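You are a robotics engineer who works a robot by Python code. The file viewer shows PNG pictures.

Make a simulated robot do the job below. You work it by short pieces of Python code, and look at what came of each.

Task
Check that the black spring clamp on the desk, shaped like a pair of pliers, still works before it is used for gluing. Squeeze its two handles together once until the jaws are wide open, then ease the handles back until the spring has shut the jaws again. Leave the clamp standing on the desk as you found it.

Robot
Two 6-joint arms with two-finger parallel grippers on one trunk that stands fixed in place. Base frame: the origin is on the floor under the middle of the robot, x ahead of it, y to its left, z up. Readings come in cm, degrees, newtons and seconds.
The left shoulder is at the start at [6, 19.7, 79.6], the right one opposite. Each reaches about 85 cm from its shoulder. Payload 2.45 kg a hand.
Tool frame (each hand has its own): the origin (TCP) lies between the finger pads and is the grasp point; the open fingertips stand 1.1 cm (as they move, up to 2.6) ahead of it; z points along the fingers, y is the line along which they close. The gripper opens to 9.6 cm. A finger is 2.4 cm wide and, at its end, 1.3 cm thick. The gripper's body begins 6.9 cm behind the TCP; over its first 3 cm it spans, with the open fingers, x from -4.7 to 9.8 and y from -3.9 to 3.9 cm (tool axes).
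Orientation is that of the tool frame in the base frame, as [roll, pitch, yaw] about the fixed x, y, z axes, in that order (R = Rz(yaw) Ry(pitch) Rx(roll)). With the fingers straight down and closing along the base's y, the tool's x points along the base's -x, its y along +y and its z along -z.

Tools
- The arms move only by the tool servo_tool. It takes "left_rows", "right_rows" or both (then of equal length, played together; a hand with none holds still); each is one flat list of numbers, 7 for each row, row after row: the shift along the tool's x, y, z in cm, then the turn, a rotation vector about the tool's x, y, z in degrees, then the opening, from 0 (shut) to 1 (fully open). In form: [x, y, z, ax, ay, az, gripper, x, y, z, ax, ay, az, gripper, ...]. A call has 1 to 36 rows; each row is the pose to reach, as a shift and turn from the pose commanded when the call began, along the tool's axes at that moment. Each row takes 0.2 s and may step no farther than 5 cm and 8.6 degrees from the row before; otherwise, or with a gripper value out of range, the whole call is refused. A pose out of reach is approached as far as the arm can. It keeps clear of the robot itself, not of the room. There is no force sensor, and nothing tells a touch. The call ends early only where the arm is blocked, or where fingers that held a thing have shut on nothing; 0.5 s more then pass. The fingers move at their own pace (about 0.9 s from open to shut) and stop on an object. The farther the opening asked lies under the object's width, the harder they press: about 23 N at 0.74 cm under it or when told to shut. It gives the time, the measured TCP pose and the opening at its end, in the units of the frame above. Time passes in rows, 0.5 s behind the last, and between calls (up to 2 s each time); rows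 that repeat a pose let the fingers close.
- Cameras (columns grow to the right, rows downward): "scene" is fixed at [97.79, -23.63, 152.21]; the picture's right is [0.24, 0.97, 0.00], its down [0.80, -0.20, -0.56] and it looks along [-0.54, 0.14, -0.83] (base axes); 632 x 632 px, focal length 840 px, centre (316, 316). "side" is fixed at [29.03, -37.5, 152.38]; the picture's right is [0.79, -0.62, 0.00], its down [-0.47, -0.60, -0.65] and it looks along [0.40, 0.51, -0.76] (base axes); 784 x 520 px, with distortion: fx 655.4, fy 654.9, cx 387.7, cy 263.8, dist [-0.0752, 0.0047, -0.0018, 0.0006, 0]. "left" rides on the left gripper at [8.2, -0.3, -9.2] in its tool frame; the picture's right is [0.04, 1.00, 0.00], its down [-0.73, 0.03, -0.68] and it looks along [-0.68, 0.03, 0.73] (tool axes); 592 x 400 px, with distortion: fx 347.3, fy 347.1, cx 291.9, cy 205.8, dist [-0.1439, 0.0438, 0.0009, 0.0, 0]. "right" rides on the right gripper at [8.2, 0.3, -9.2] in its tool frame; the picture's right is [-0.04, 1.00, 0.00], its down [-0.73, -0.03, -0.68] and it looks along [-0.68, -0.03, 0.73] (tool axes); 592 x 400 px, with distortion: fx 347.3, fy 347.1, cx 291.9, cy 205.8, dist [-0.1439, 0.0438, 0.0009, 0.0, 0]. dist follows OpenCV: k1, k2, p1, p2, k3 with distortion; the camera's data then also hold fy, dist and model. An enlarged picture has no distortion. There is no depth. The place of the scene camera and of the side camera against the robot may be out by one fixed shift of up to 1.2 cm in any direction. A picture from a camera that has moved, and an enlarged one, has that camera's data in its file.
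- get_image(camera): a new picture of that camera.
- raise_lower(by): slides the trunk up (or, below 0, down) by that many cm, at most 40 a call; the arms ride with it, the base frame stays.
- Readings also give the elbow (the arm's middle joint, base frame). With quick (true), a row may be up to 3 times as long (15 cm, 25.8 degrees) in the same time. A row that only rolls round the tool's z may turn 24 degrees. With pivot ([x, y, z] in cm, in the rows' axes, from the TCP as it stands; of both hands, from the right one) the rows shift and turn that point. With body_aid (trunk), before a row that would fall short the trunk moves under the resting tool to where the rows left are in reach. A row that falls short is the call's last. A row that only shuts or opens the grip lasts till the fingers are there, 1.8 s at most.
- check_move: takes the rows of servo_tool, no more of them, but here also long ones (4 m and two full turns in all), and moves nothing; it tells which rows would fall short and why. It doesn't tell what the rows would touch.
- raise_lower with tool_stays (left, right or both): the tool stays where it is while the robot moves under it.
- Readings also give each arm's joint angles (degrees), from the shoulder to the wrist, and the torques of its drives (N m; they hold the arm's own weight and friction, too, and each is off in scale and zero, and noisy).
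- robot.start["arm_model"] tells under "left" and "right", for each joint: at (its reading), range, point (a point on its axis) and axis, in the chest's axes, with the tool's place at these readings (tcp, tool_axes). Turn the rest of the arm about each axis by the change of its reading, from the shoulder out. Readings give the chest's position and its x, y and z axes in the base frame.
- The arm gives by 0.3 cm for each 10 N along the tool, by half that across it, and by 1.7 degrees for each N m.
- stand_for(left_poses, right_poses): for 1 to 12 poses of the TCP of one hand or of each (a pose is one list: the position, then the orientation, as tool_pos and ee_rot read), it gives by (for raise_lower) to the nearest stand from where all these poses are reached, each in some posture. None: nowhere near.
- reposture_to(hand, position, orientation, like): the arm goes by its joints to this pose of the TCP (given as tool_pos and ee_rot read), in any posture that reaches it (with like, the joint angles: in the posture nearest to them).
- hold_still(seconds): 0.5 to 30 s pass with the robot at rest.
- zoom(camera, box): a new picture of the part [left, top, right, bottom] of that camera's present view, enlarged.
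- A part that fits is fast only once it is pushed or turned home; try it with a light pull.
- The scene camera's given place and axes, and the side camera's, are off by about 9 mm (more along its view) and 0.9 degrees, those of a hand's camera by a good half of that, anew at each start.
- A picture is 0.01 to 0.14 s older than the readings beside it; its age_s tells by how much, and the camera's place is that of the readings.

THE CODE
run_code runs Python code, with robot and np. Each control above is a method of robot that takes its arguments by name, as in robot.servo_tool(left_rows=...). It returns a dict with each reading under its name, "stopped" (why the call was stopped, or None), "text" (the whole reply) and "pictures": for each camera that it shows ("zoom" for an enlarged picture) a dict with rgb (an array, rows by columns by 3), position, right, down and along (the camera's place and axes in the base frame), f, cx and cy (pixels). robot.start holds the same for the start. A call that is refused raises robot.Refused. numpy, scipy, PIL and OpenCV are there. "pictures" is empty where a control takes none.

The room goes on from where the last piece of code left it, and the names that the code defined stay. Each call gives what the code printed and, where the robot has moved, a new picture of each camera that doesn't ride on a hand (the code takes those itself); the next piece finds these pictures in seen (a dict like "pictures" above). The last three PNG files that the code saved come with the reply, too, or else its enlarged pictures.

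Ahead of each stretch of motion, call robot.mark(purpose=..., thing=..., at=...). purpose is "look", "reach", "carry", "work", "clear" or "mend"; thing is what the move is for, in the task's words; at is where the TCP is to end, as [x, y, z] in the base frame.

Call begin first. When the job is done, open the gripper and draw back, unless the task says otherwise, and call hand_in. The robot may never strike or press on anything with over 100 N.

Request:
begin()

```text
The code runs in /workdir/runs/start0.
clock: 0.0
left_tool_pos: [43.72, 16.04, 96.42]
left_ee_rot: [-180.0, 0.0, 180.0]
left_width: 9.6
left_joint angles: [-24.3, 16.5, 0.0, 71.8, -18.5, 99.7, 22.4]
left_joint torques: [-3.51, -8.14, -0.78, -5.54, -0.08, 0.08, 0.09]
left_elbow: [17.9, 25.35, 110.51]
right_tool_pos: [42.36, -31.15, 102.65]
right_ee_rot: [-180.0, 0.2, -180.0]
right_width: 9.6
right_joint angles: [-7.6, 14.8, 0.0, 50.7, -22.1, 115.3, -1.8]
right_joint torques: [-3.53, -9.95, 0.38, -4.56, -0.06, 0.0, 0.02]
right_elbow: [17.96, -29.2, 109.88]
trunk travel left (down, up): [-27.1, 31.9]
chest position: [-0.04, -0.04, 79.37]
chest axes: [[1.0, -0.0002, -0.0005], [0.0002, 1.0, 0.0], [0.0005, 0.0, 1.0]]
at 0 s; pictures: scene, side
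```

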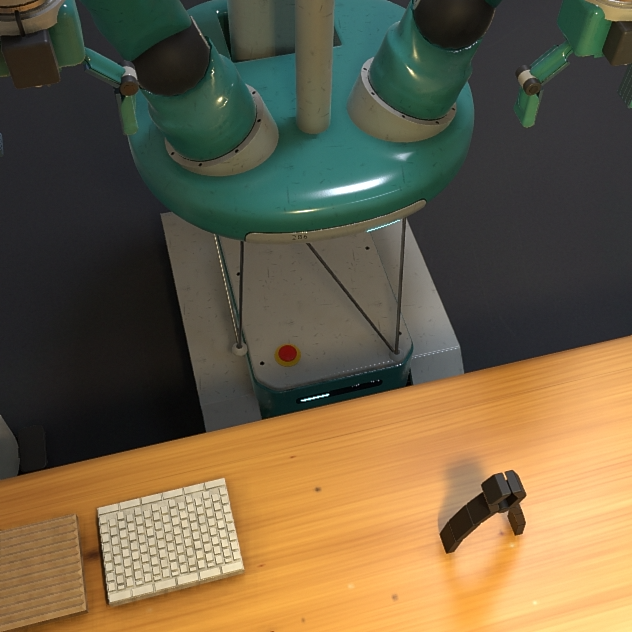

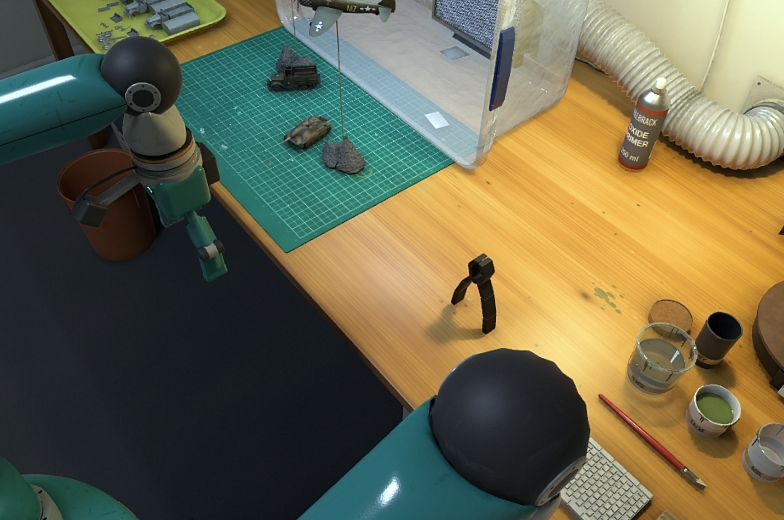

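```python
import json
print({k:(v if k!='pictures' else list(v)) for k,v in robot.start.items()})
from PIL import Image
z1=robot.zoom(camera="scene",box=[420,445,550,575])
z2=robot.zoom(camera="side",box=[420,240,530,350])
for n,z in (("z1",z1),("z2",z2)):
    p=z['pictures']['zoom']; print(z['text']); print({k:v for k,v in p.items() if k!='rgb'},p['rgb'].shape)
    Image.fromarray(p['rgb']).save(n+'.png')
```

```text
{'stopped': None, 'text': 'clock: 0.0\nleft_tool_pos: [43.72, 16.04, 96.42]\nleft_ee_rot: [-180.0, 0.0, 180.0]\nleft_width: 9.6\nleft_joint angles: [-24.3, 16.5, 0.0, 71.8, -18.5, 99.7, 22.4]\nleft_joint torques: [-3.51, -8.14, -0.78, -5.54, -0.08, 0.08, 0.09]\nleft_elbow: [17.9, 25.35, 110.51]\nright_tool_pos: [42.36, -31.15, 102.65]\nright_ee_rot: [-180.0, 0.2, -180.0]\nright_width: 9.6\nright_joint angles: [-7.6, 14.8, 0.0, 50.7, -22.1, 115.3, -1.8]\nright_joint torques: [-3.53, -9.95, 0.38, -4.56, -0.06, 0.0, 0.02]\nright_elbow: [17.96, -29.2, 109.88]\ntrunk travel left (down, up): [-27.1, 31.9]\nchest position: [-0.04, -0.04, 79.37]\nchest axes: [[1.0, -0.0002, -0.0005], [0.0002, 1.0, 0.0], [0.0005, 0.0, 1.0]]', 'clock': 0.0, 'left_tool_pos': [43.72, 16.04, 96.42], 'left_ee_rot': [-180.0, 0.0, 180.0], 'left_width': 9.6, 'left_joint angles': [-24.3, 16.5, 0.0, 71.8, -18.5, 99.7, 22.4], 'left_joint torques': [-3.51, -8.14, -0.78, -5.54, -0.08, 0.08, 0.09], 'left_elbow': [17.9, 25.35, 110.51], 'right_tool_pos': [42.36, -31.15, 102.65], 'right_ee_rot': [-180.0, 0.2, -180.0], 'right_width': 9.6, 'right_joint angles': [-7.6, 14.8, 0.0, 50.7, -22.1, 115.3, -1.8], 'right_joint torques': [-3.53, -9.95, 0.38, -4.56, -0.06, 0.0, 0.02], 'right_elbow': [17.96, -29.2, 109.88], 'trunk travel left (down, up)': [-27.1, 31.9], 'chest position': [-0.04, -0.04, 79.37], 'chest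 axes': [[1.0, -0.0002, -0.0005], [0.0002, 1.0, 0.0], [0.0005, 0.0, 1.0]], 'pictures': ['scene', 'right', 'left', 'side'], 'arm_model': {'left': {'at': [-24.27, 16.5, 0.0, 71.79, -18.49, 99.74, 22.39], 'range': [[-129.0, 129.0], [-84.0, 118.0], [0.0, 0.0], [2.0, 147.0], [-164.0, 164.0], [-115.0, 115.0], [-172.0, 172.0]], 'point': [[5.97, 14.3, -14.7], [5.96, 19.72, 0.15], [8.55, 21.92, 9.6], [17.71, 25.4, 31.19], [25.93, 23.23, 36.05], [43.6, 15.94, 39.34], [43.6, 15.94, 32.34]], 'axis': [[-0.0005, 0.3429, 0.9394], [0.4112, 0.8563, -0.3124], [0.0, 0.0, 0.0], [0.4112, 0.8563, -0.3124], [-0.9111, 0.3757, -0.1695], [0.3812, 0.9245, 0.0001], [-0.0004, 0.0001, 1.0]], 'slides': [False, False, False, False, False, False, False], 'tcp': [43.61, 15.94, 17.18], 'tool_axes': [[-1.0, 0.0002, -0.0004], [0.0002, 1.0, -0.0001], [0.0004, -0.0001, -1.0]]}, 'right': {'at': [-7.62, 14.79, 0.0, 50.71, -22.14, 115.27, -1.83], 'range': [[-129.0, 129.0], [-84.0, 118.0], [0.0, 0.0], [2.0, 147.0], [-164.0, 164.0], [-115.0, 115.0], [-172.0, 172.0]], 'point': [[5.97, -14.3, -14.7], [5.96, -19.72, 0.15], [8.5, -22.73, 9.39], [17.82, -29.02, 30.26], [24.59, -30.57, 37.16], [42.07, -31.13, 45.53], [42.11, -31.13, 38.53]], 'axis': [[0.0005, 0.3429, -0.9394], [-0.1327, 0.9311, 0.3398], [0.0, 0.0, 0.0], [-0.1327, 0.9311, 0.3398], [0.9018, -0.0289, 0.4313], [0.0321, 0.9995, -0.0002], [0.0048, -0.0004, -1.0]], 'slides': [False, False, False, False, False, False, False], 'tcp': [42.18, -31.14, 23.37], 'tool_axes': [[-1.0, 0.0002, -0.0048], [0.0002, 1.0, -0.0004], [0.0048, -0.0004, -1.0]]}}}
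4.86 times; it has an f, cx and cy of its own
{'position': array([ 97.79, -23.63, 152.21]), 'right': array([0.2445, 0.9697, 0.    ]), 'down': array([ 0.8026, -0.2023, -0.5611]), 'along': array([-0.5441,  0.1372, -0.8277]), 'f': 4082.2, 'cx': -505.6, 'cy': -627.1, 'age_s': 0.026} (632, 632, 3)
4.71 times; it has an f, cx and cy of its own
{'position': array([ 29.03, -37.5 , 152.38]), 'right': array([ 0.7866, -0.6175,  0.    ]), 'down': array([-0.4694, -0.5979, -0.6498]), 'along': array([ 0.4012,  0.5111, -0.7601]), 'f': 3084.6, 'cx': -20.5, 'cy': 112.0, 'age_s': 0.018} (521, 784, 3)
at 0 s; pictures: z1.png, z2.png
```

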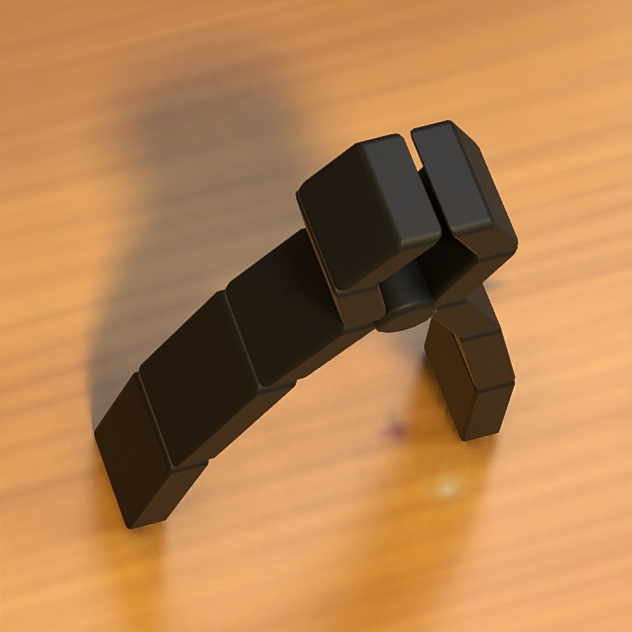

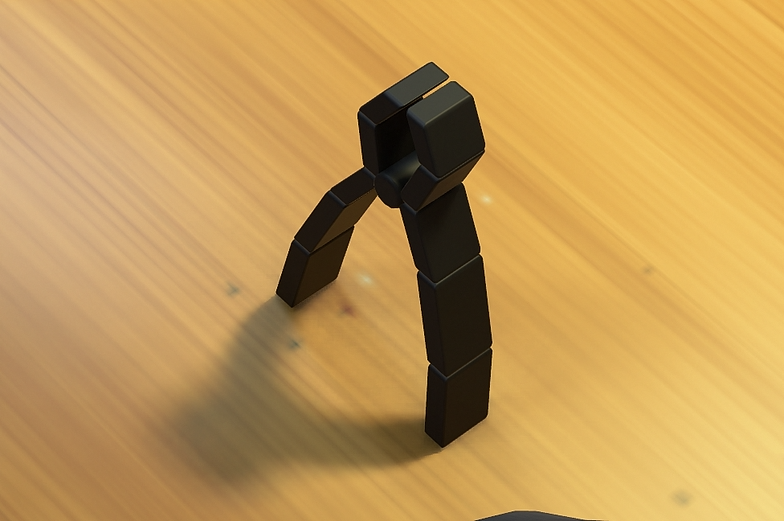

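```python
def bright(rgb,g=0.5):
    return (255*(rgb/255.0)**g).astype(np.uint8)
for c in ('left','right'):
    p=robot.get_image(camera=c)['pictures'][c]
    print({k:v for k,v in p.items() if k!='rgb'})
    globals()['h0'+c]=p
Image.fromarray(np.vstack([h0left['rgb'],h0right['rgb']])).save('h.png')
Z1=z1['pictures']['zoom'];Z2=z2['pictures']['zoom']
Image.fromarray(bright(Z1['rgb'])).resize((1264,1264),Image.LANCZOS).save('z1.png')
Image.fromarray(bright(Z2['rgb'])).resize((1568,1042),Image.LANCZOS).save('z2.png')
```

```text
{'position': array([ 35.45,  15.51, 105.58]), 'right': array([-3.850e-02,  9.992e-01,  5.000e-04]), 'down': array([0.7345, 0.028 , 0.678 ]), 'along': array([ 0.6776,  0.0265, -0.735 ]), 'f': 347.3, 'cx': 291.9, 'cy': 205.8, 'fy': 347.1, 'dist': array([-0.1439,  0.0438,  0.0009,  0.    ,  0.    ]), 'model': 'radial', 'age_s': 0.026}
{'position': array([ 34.02, -30.82, 111.81]), 'right': array([ 0.041 ,  0.9992, -0.002 ]), 'down': array([ 0.7315, -0.0287,  0.6813]), 'along': array([ 0.6806, -0.0294, -0.7321]), 'f': 347.3, 'cx': 291.9, 'cy': 205.8, 'fy': 347.1, 'dist': array([-0.1439,  0.0438,  0.0009,  0.    ,  0.    ]), 'model': 'radial', 'age_s': 0.028}
at 0 s; pictures: h.png, z1.png, z2.png
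```

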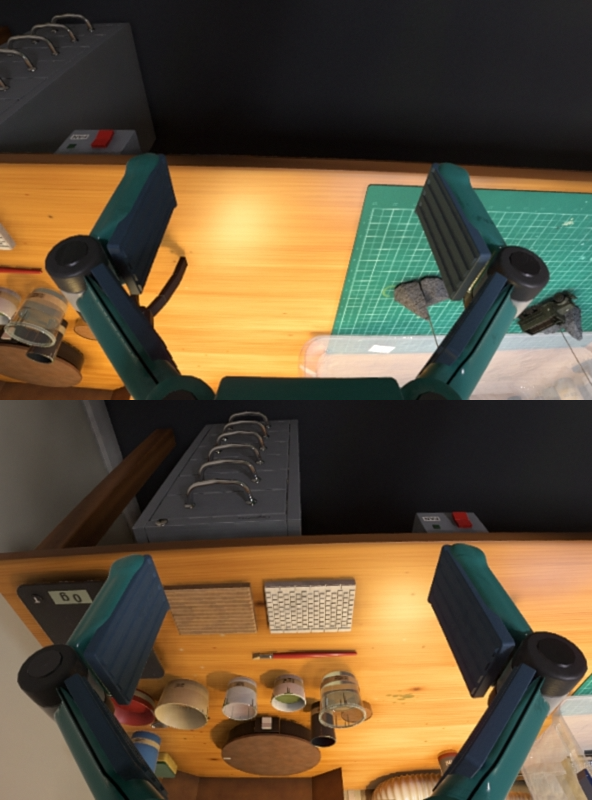

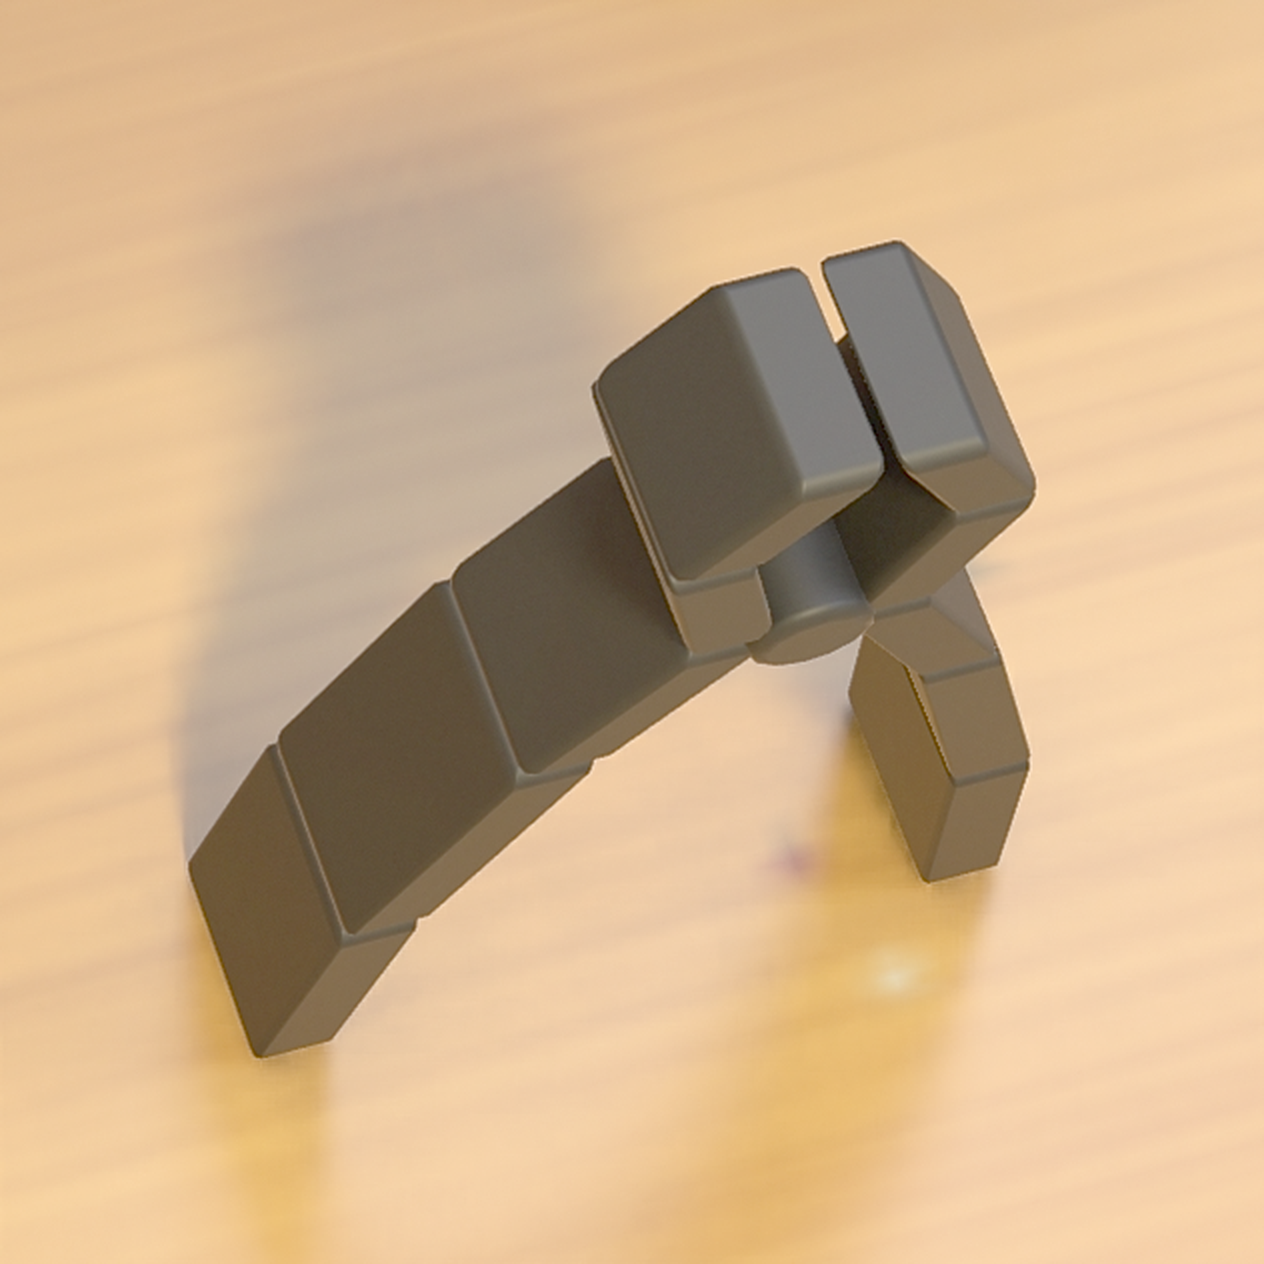

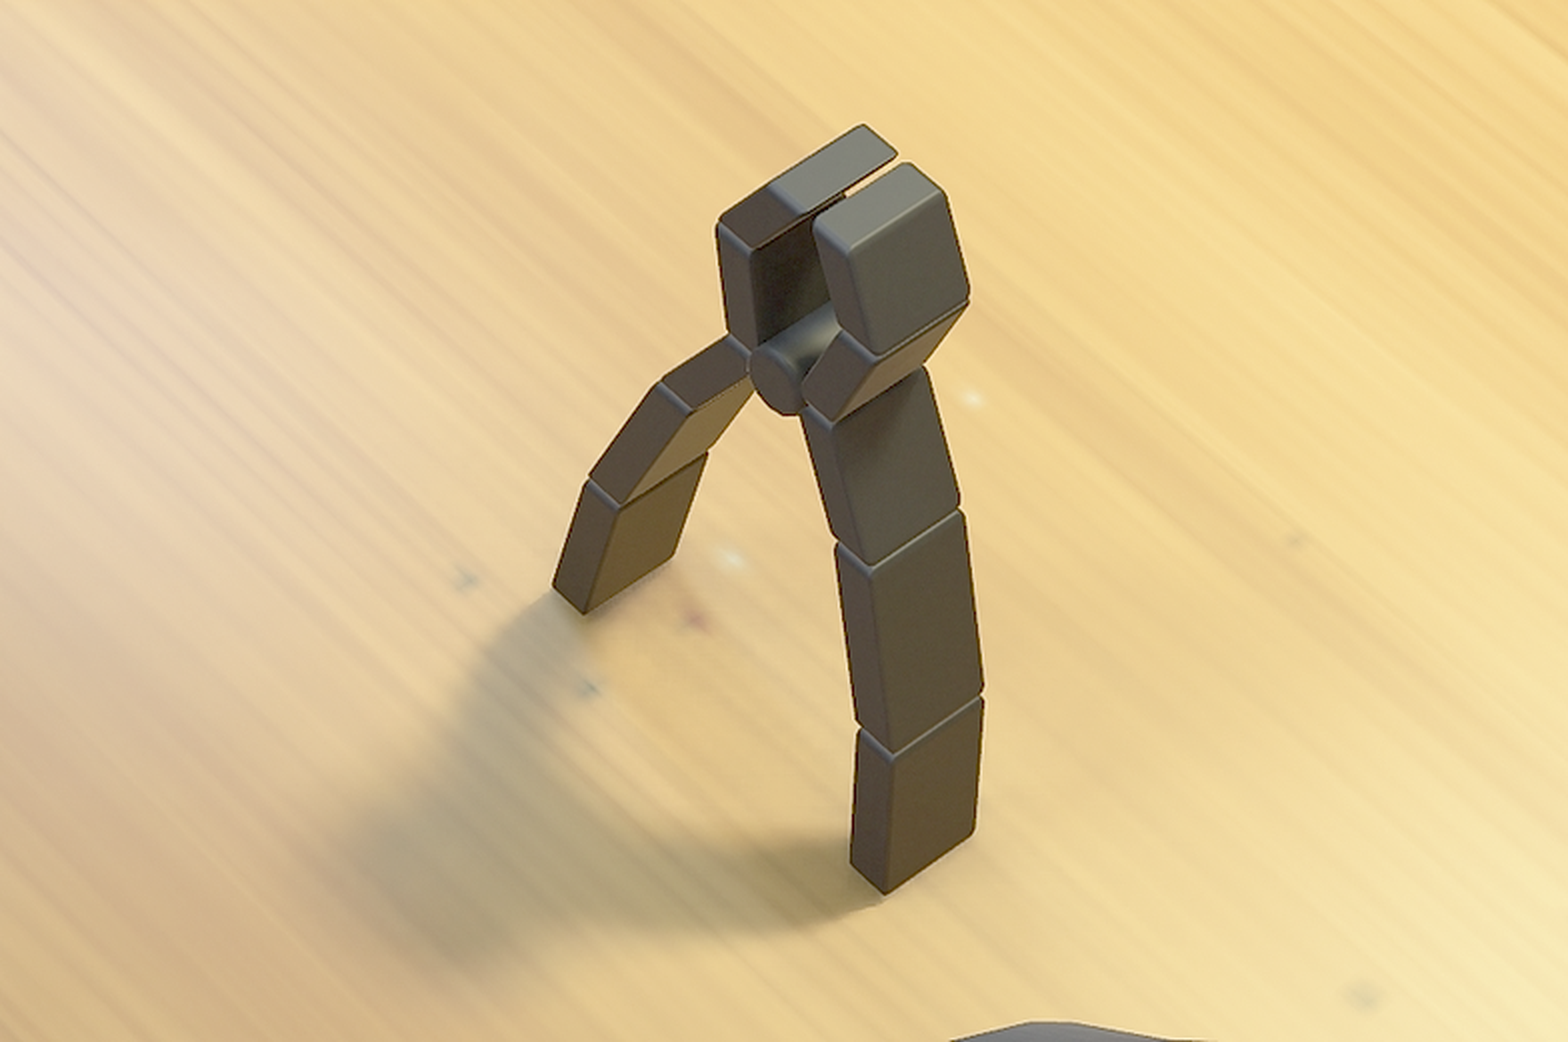

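```python
import cv2
from scipy.spatial.transform import Rotation as Rot
np.set_printoptions(precision=2,suppress=True,linewidth=150)
def ray(p,u,v):
    if 'dist' in p and p['dist'] is not None:
        K=np.array([[p['f'],0,p['cx']],[0,p.get('fy',p['f']),p['cy']],[0,0,1]])
        x,y=cv2.undistortPoints(np.array([[[u,v]]],float),K,np.array(p['dist'],float))[0,0]
    else: x,y=(u-p['cx'])/p['f'],(v-p['cy'])/p['f']
    d=np.array(p['along'])+x*np.array(p['right'])+y*np.array(p['down'])
    return np.array(p['position'],float),d/np.linalg.norm(d)
def tri(rs):
    A=np.zeros((3,3));b=np.zeros(3)
    for o,d in rs:
        M=np.eye(3)-np.outer(d,d);A+=M;b+=M@o
    X=np.linalg.solve(A,b)
    return X,[np.linalg.norm(np.cross(X-o,d)) for o,d in rs]
def proj(p,X):
    X=np.atleast_2d(X)-np.array(p['position'])
    c=np.stack([X@p['right'],X@p['down'],X@p['along']],1)
    x=c[:,0]/c[:,2];y=c[:,1]/c[:,2]
    if 'dist' in p:
        k1,k2,p1,p2,k3=p['dist'];r2=x*x+y*y;s=1+k1*r2+k2*r2*r2
        x,y=x*s+2*p1*x*y+p2*(r2+2*x*x),y*s+p1*(r2+2*y*y)+2*p2*x*y
    return np.stack([p['f']*x+p['cx'],p.get('fy',p['f'])*y+p['cy']],1)
C={'Rbo-':((190,868),(886,894)),'Rbo+':((257,1057),(975,833)),
'R1o-':((275,743),(893,755)),'R1o+':((343,936),(983,696)),
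'R2o-':((449,580),(873,567)),'R2o+':((522,777),(961,508)),
'Rto-':((722,287),(850,248)),'Rto+':((803,490),(945,192)),
'Lbi-':((849,695),(585,614)),'Lbi+':((928,882),(674,557)),
'Lto-':((902,241),(772,183)),'Lto+':((987,447),(864,124)),
'purple':((793,860),(694,619)),'white':((893,977),(733,558))}
P={}
for k,(a,b) in C.items():
    X,e=tri([ray(Z1,a[0]/2,a[1]/2),ray(Z2,b[0]/2,b[1]/2)]);P[k]=X;print(k,X,np.round(e,2))
zl=robot.zoom(camera='left',box=[120,235,230,345])['pictures']['zoom']
Image.fromarray(bright(zl['rgb'],.7)).resize((zl['rgb'].shape[1]*2,zl['rgb'].shape[0]*2),Image.LANCZOS).save('zl.png')
print({k:v for k,v in zl.items() if k!='rgb'})
for k in P: print(k,proj(zl,P[k])*2)
```

```text
Rbo- [73.45 -4.67 73.67] [0.62 0.62]
Rbo+ [75.38 -4.64 73.56] [0.61 0.61]
R1o- [73.46 -4.25 76.86] [0.6 0.6]
R1o+ [75.37 -4.22 76.72] [0.59 0.59]
R2o- [73.51 -3.11 80.34] [0.53 0.53]
R2o+ [75.4  -3.05 80.18] [0.54 0.54]
Rto- [73.54 -1.59 86.17] [0.46 0.46]
Rto+ [75.42 -1.56 86.03] [0.44 0.44]
Lbi- [73.38  2.25 73.66] [0.55 0.55]
Lbi+ [75.34  2.31 73.52] [0.53 0.53]
Lto- [73.52  0.05 86.14] [0.41 0.41]
Lto+ [75.43  0.12 85.99] [0.43 0.43]
purple [74.78  1.16 73.48] [0.58 0.58]
white [76.12  1.7  73.44] [0.58 0.58]
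{'position': array([ 35.45,  15.51, 105.58]), 'right': array([-0.04,  1.  ,  0.  ]), 'down': array([0.73, 0.03, 0.68]), 'along': array([ 0.68,  0.03, -0.73]), 'f': 1174.4, 'cx': 708.9, 'cy': -99.4, 'age_s': 0.026}
Rbo- [[373.19  76.6 ]]
Rbo+ [[400.34 132.16]]
R1o- [[342.27 201.13]]
R1o+ [[371.42 253.89]]
R2o- [[341.72 354.24]]
R2o+ [[374.54 403.22]]
Rto- [[317.4  651.35]]
Rto+ [[351.92 696.25]]
Lbi- [[708.99  82.37]]
Lbi+ [[728.91 137.51]]
Lto- [[415.67 650.86]]
Lto+ [[449.89 696.05]]
purple [[670.4  117.94]]
white [[706.76 157.04]]
at 0 s; pictures: zl.png
```

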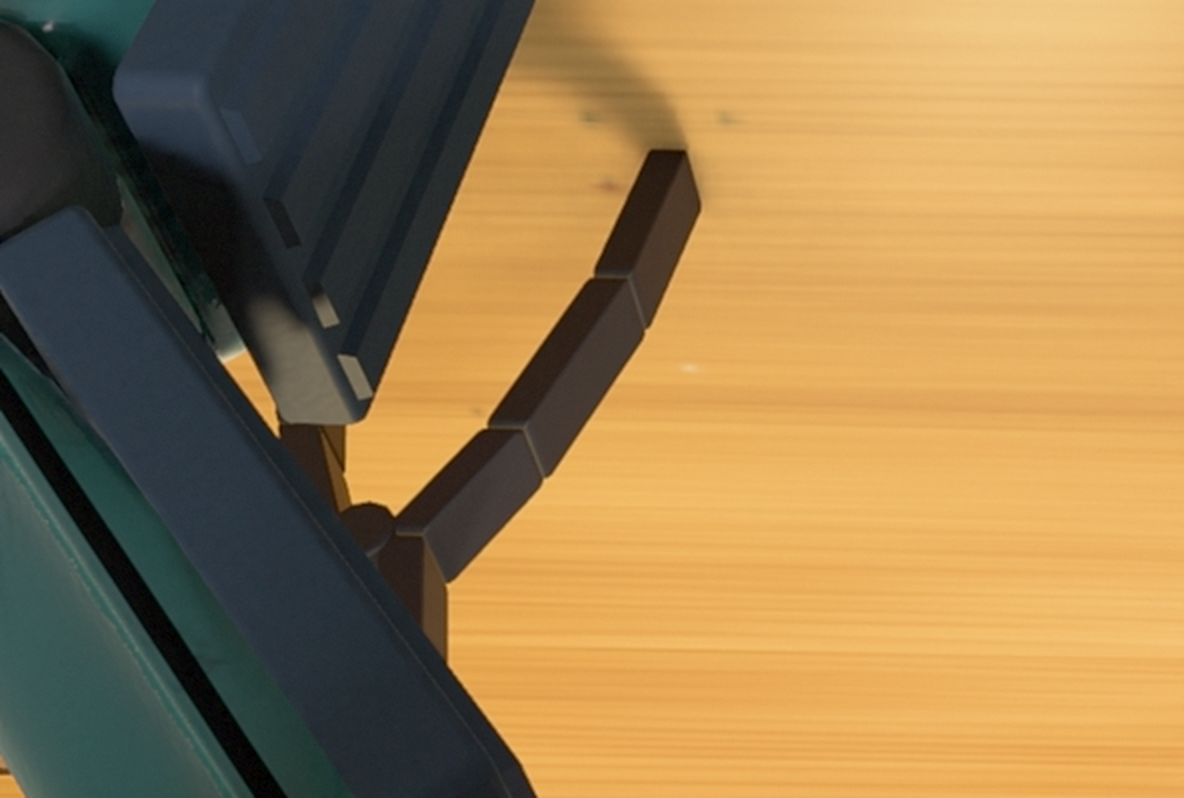

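```python
zg=robot.zoom(camera='side',box=[50,130,270,300])['pictures']['zoom']
Image.fromarray(bright(zg['rgb'],.6)).resize((1568,1042),Image.LANCZOS).save('zg.png')
zs=robot.zoom(camera='scene',box=[492,0,632,140])['pictures']['zoom']
Image.fromarray(bright(zs['rgb'],.6)).resize((1264,1264),Image.LANCZOS).save('zs.png')
Image.fromarray(bright(h0left['rgb'],.6)).resize((1776,1200),Image.LANCZOS).save('hl.png')
def Rtilt(th,yaw=0):
    t=np.radians(th)
    R=np.array([[-np.cos(t),0,-np.sin(t)],[0,1,0],[np.sin(t),0,-np.cos(t)]]).T
    return Rot.from_euler('z',yaw,degrees=True).as_matrix()@R
def eul(R): return Rot.from_matrix(R).as_euler('xyz',degrees=True)
def Rof(e): return Rot.from_euler('xyz',e,degrees=True).as_matrix()
def row(p0,R0,p,R,g):
    return list(R0.T@(np.array(p)-p0))+list(Rot.from_matrix(R0.T@R).as_rotvec(degrees=True))+[g]
p0=np.array(robot.start['left_tool_pos']);R0=Rof(robot.start['left_ee_rot'])
Rg=Rtilt(45,1)
print(eul(Rg))
print(robot.stand_for(left_poses=[[74.5,-1.3,76]+list(eul(Rg)),[68,-1.3,82]+list(eul(Rg))])['text'])
print(robot.check_move(left_rows=row(p0,R0,[68,-1.3,82],Rg,1)+row(p0,R0,[74.5,-1.3,76],Rg,1))['text'])
print(robot.check_move(left_rows=row(p0,R0,[68,-1.3,82],Rg,1)+row(p0,R0,[76,-2,76],Rg,1))['text'])
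```

```text
[-180.   45. -179.]
by: 10.0
every row is in reach
every row is in reach
at 0 s; pictures: scene, side, zg.png, zs.png, hl.png
```

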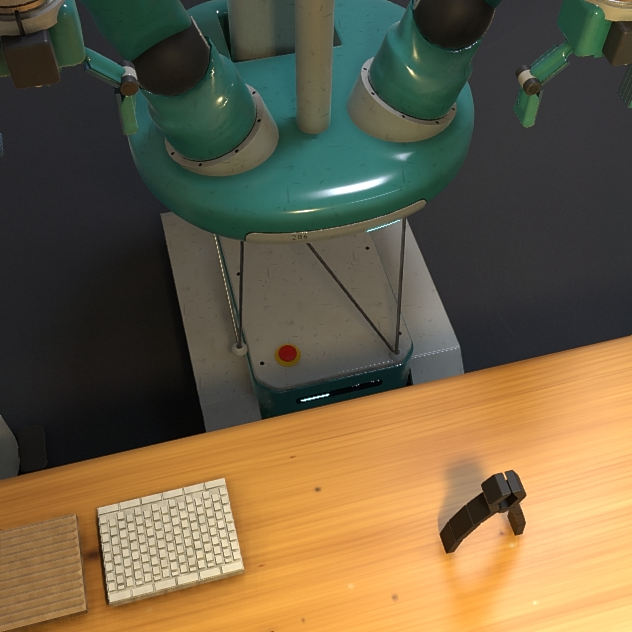

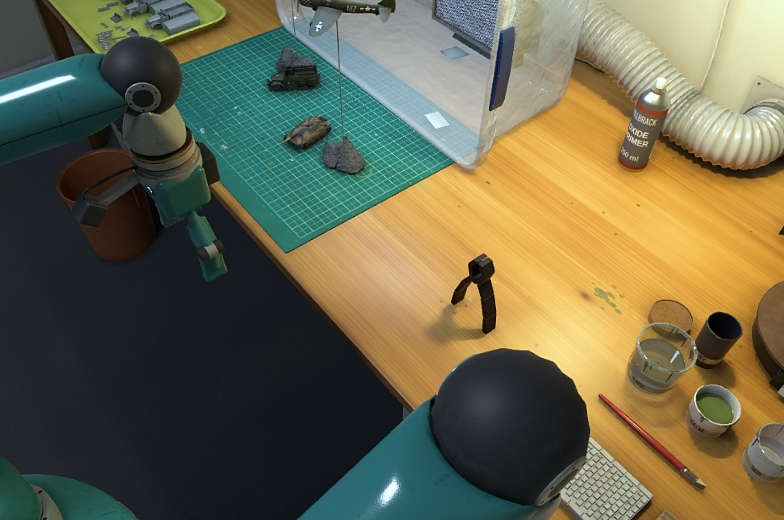

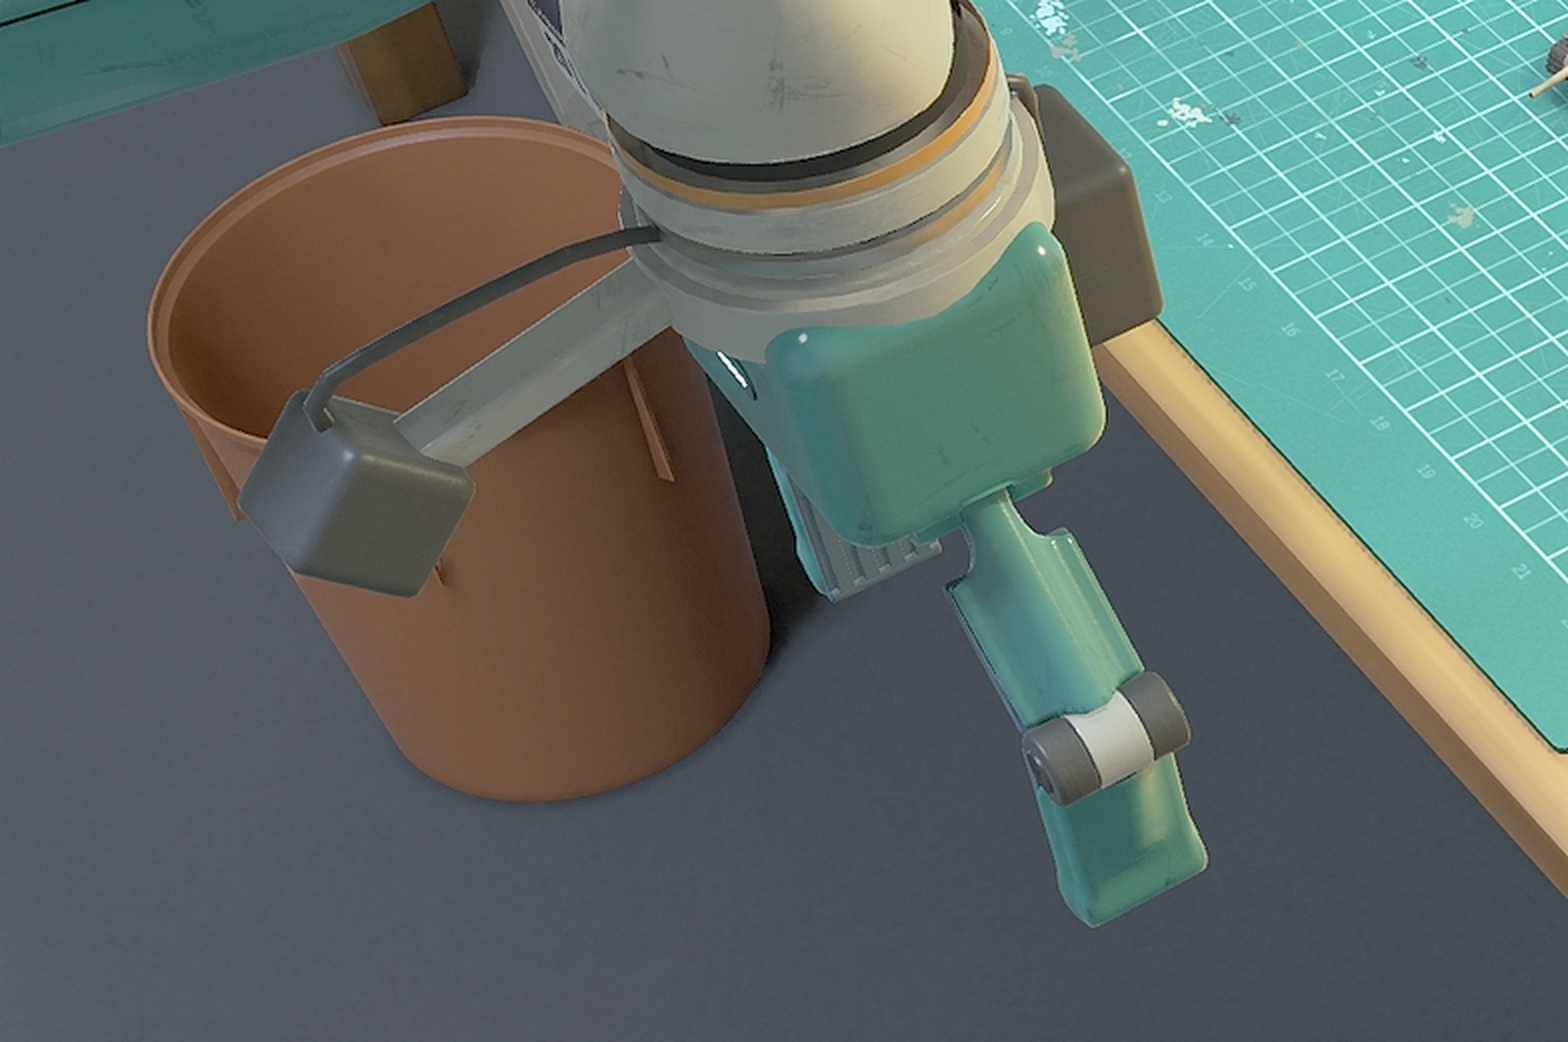

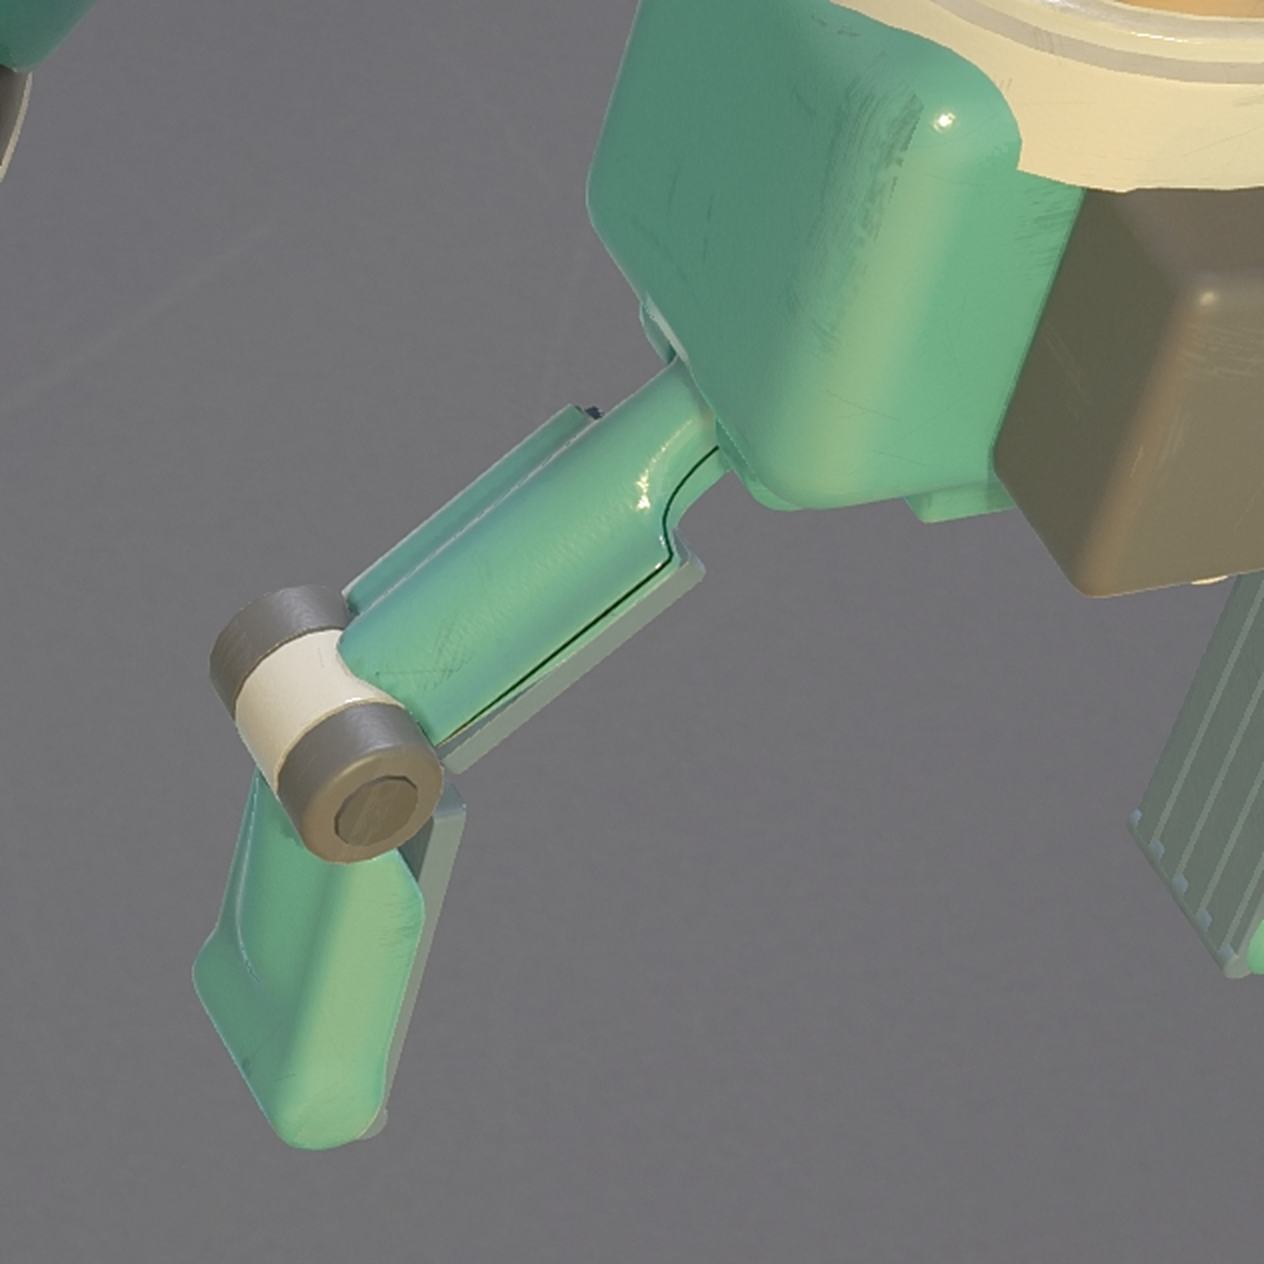

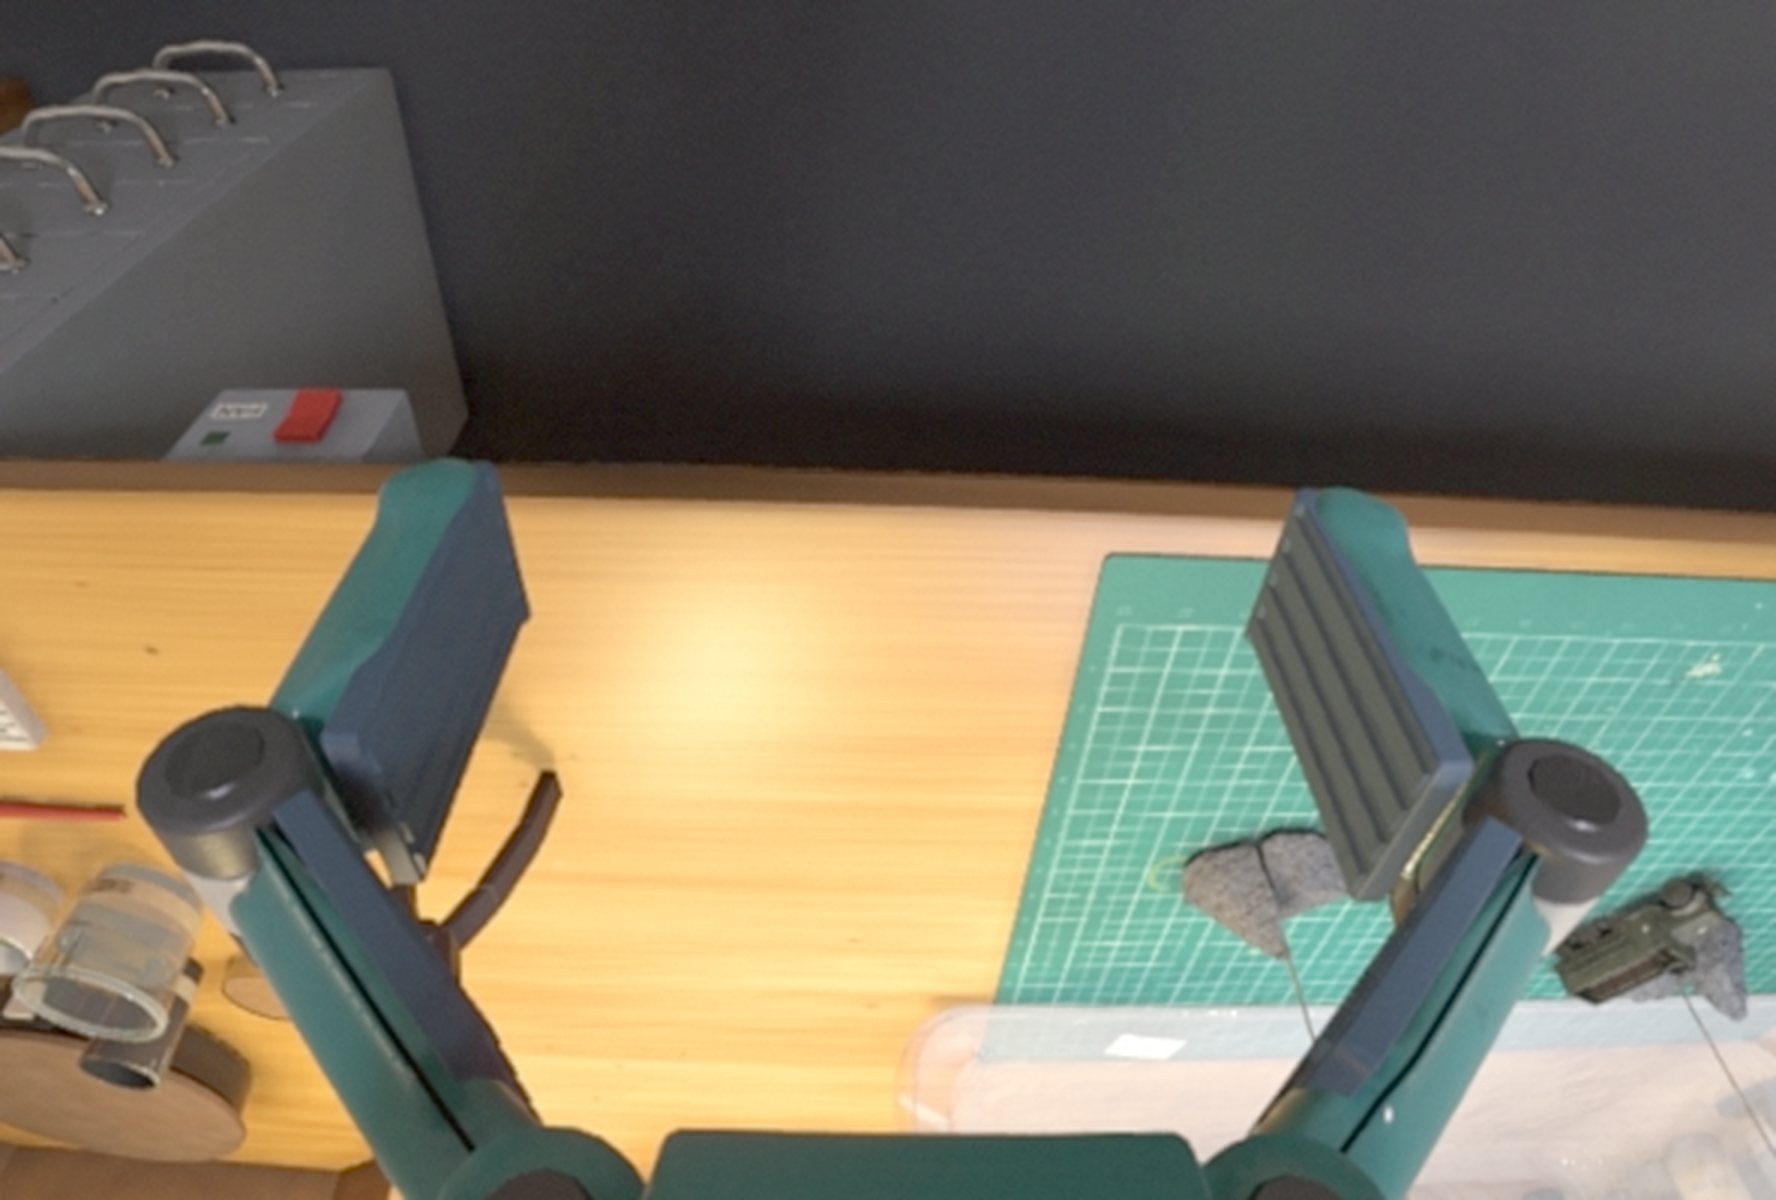

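```python
from scipy.spatial.transform import Slerp
cmd={'p':p0.copy(),'R':R0.copy()}
def play(poses):
    rows=[]
    for p,R,g in poses: rows+=row(cmd['p'],cmd['R'],p,R,g)
    r=robot.servo_tool(left_rows=[float(x) for x in rows])
    cmd['p']=np.array(poses[-1][0],float);cmd['R']=poses[-1][1]
    print({k:r[k] for k in r if k.startswith('left') or k in('stopped','clock','chest position')})
    return r
def ss(t): return t*t*(3-2*t)
Rg=Rtilt(45,0.5)
pre=np.array([68.0,-1.3,82.5])
ctrl=pre-Rg[:,2]*11
sl=Slerp([0,1],Rot.from_matrix([R0,Rg]))
N=14;poses=[]
for i in range(1,N+1):
    s=ss(i/N)
    poses.append(((1-s)**2*p0+2*s*(1-s)*ctrl+s*s*pre,sl(s).as_matrix(),1.0))
print(np.linalg.norm(np.diff([p0]+[p[0] for p in poses],axis=0),axis=1))
robot.mark(purpose="reach",thing="handles of the black spring clamp",at=pre.tolist())
r1=play(poses)
h1=robot.get_image(camera='left')['pictures']['left']
print({k:v for k,v in h1.items() if k!='rgb'})
Image.fromarray(bright(h1['rgb'],.6)).resize((1776,1200),Image.LANCZOS).save('hl.png')
```

```text
[0.72 1.97 2.91 3.53 3.83 3.86 3.68 3.34 2.91 2.44 1.95 1.45 0.91 0.32]
{'stopped': None, 'clock': 4.0, 'left_tool_pos': [67.98, -1.35, 82.54], 'left_ee_rot': [179.9, 44.9, -179.6], 'left_width': 9.6, 'left_joint angles': [-29.7, 45.7, 0.0, 72.7, -58.3, 41.6, 60.5], 'left_joint torques': [-5.59, -15.63, -0.99, -6.35, -0.69, -0.38, 0.08], 'left_elbow': [28.97, 14.68, 103.62], "left joints allow a turn about the tool's z of": [230.0, -110.0], 'chest position': [-0.04, -0.04, 79.37]}
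{'position': array([55.58, -1.78, 83.29]), 'right': array([-0.03,  1.  , -0.03]), 'down': array([0.04, 0.03, 1.  ]), 'along': array([ 1.  ,  0.03, -0.04]), 'f': 347.3, 'cx': 291.9, 'cy': 205.8, 'fy': 347.1, 'dist': array([-0.14,  0.04,  0.  ,  0.  ,  0.  ]), 'model': 'radial', 'age_s': 0.017}
at 4 s; pictures: scene, side, hl.png
```

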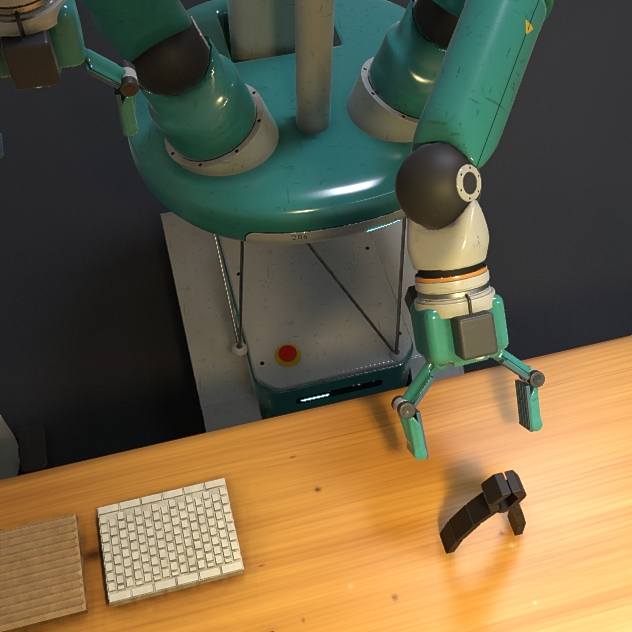

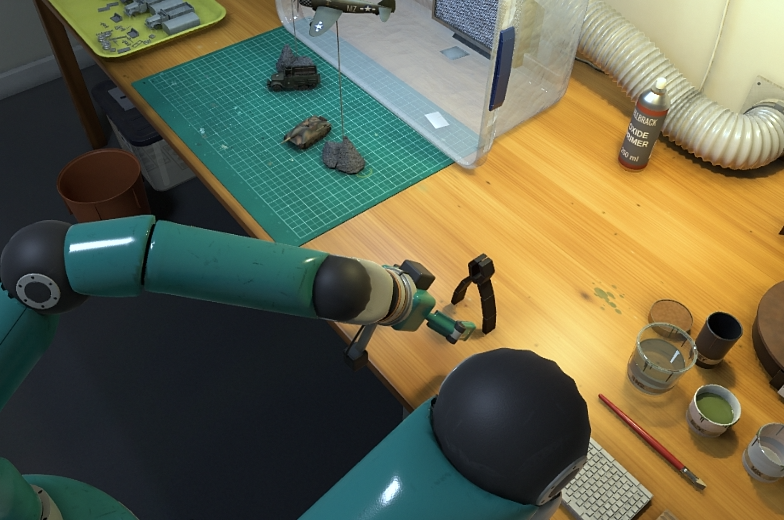

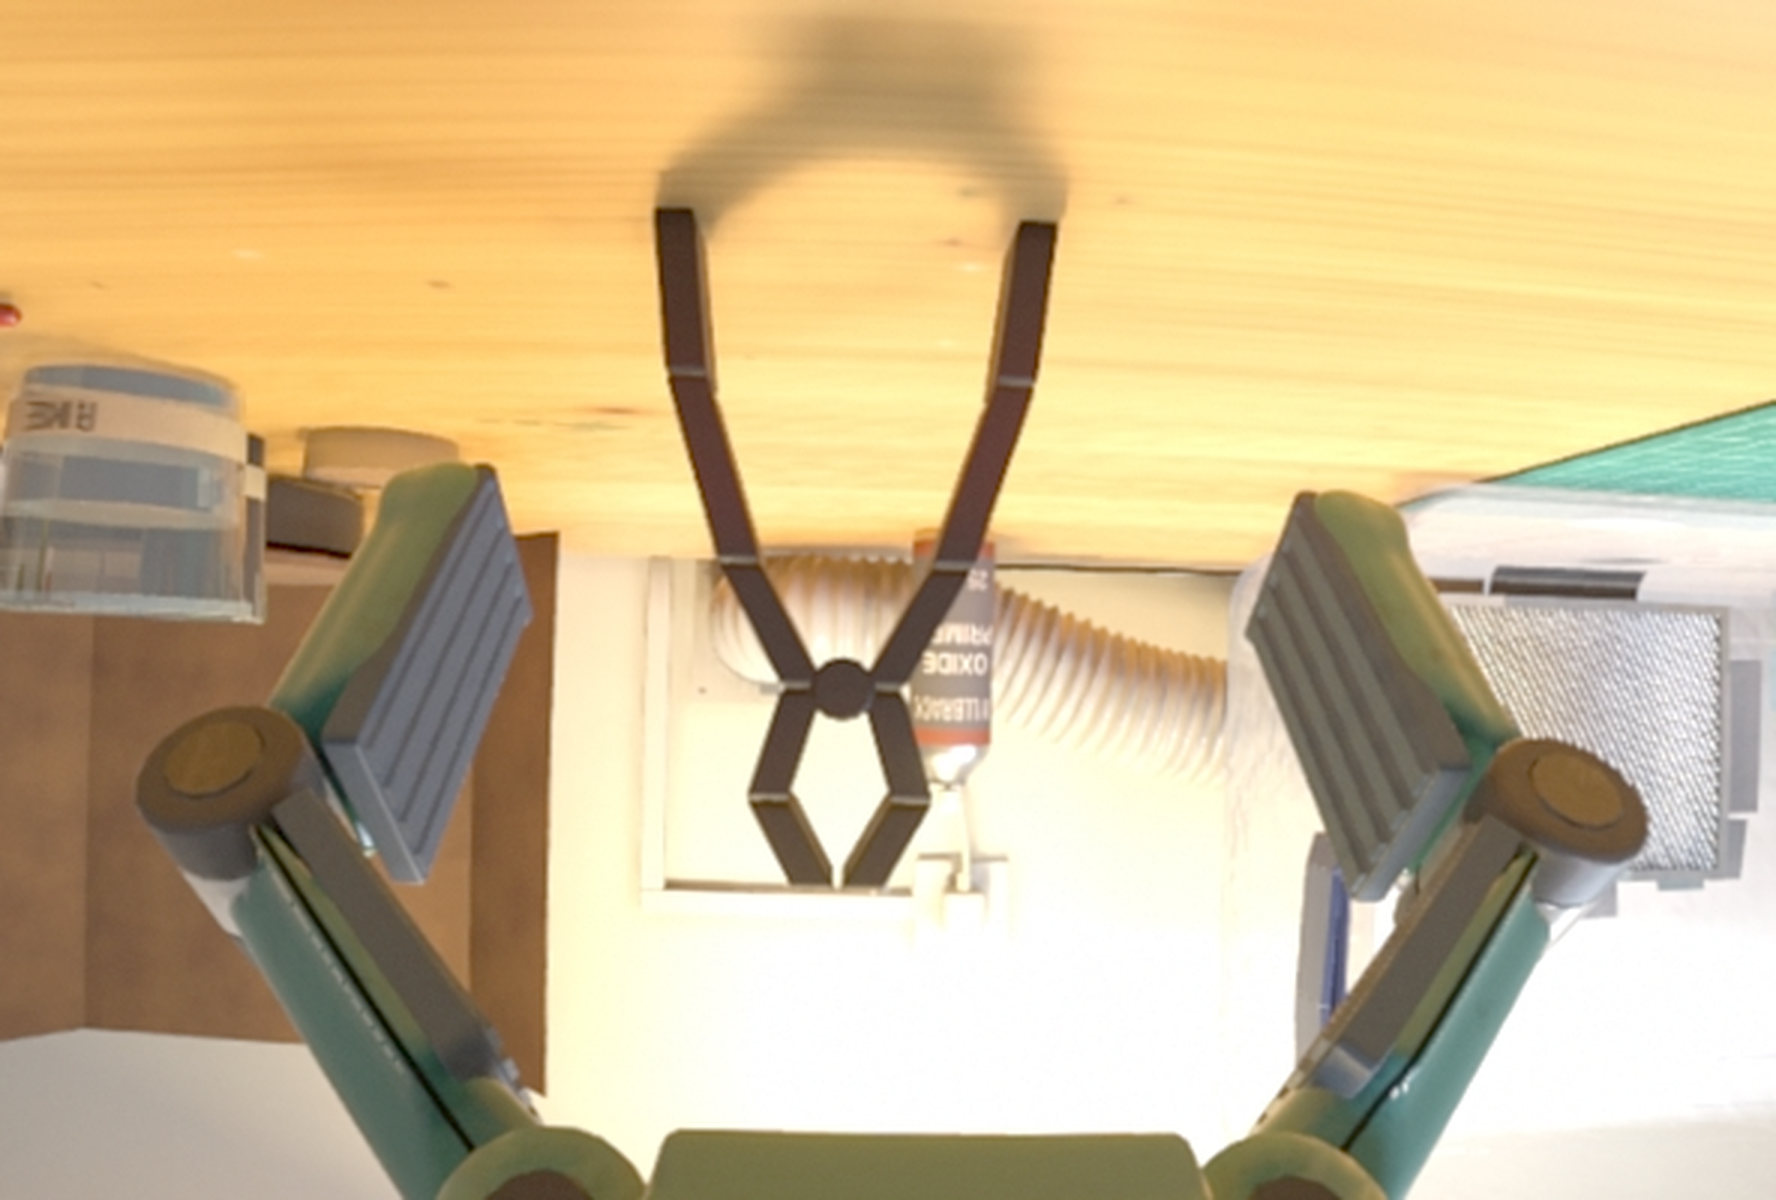

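```python
A1=robot.zoom(camera='scene',box=[385,320,555,490])['pictures']['zoom']
A2=robot.zoom(camera='side',box=[335,250,515,370])['pictures']['zoom']
A3=robot.zoom(camera='left',box=[100,55,470,305])['pictures']['zoom']
def sv(p,n,s=2,g=.6):
    Image.fromarray(bright(p['rgb'],g)).resize((p['rgb'].shape[1]*s,p['rgb'].shape[0]*s),Image.LANCZOS).save(n)
sv(A1,'a1.png');sv(A2,'a2.png');sv(A3,'a3.png',3)
```

```text
at 4 s; pictures: a1.png, a2.png, a3.png
```

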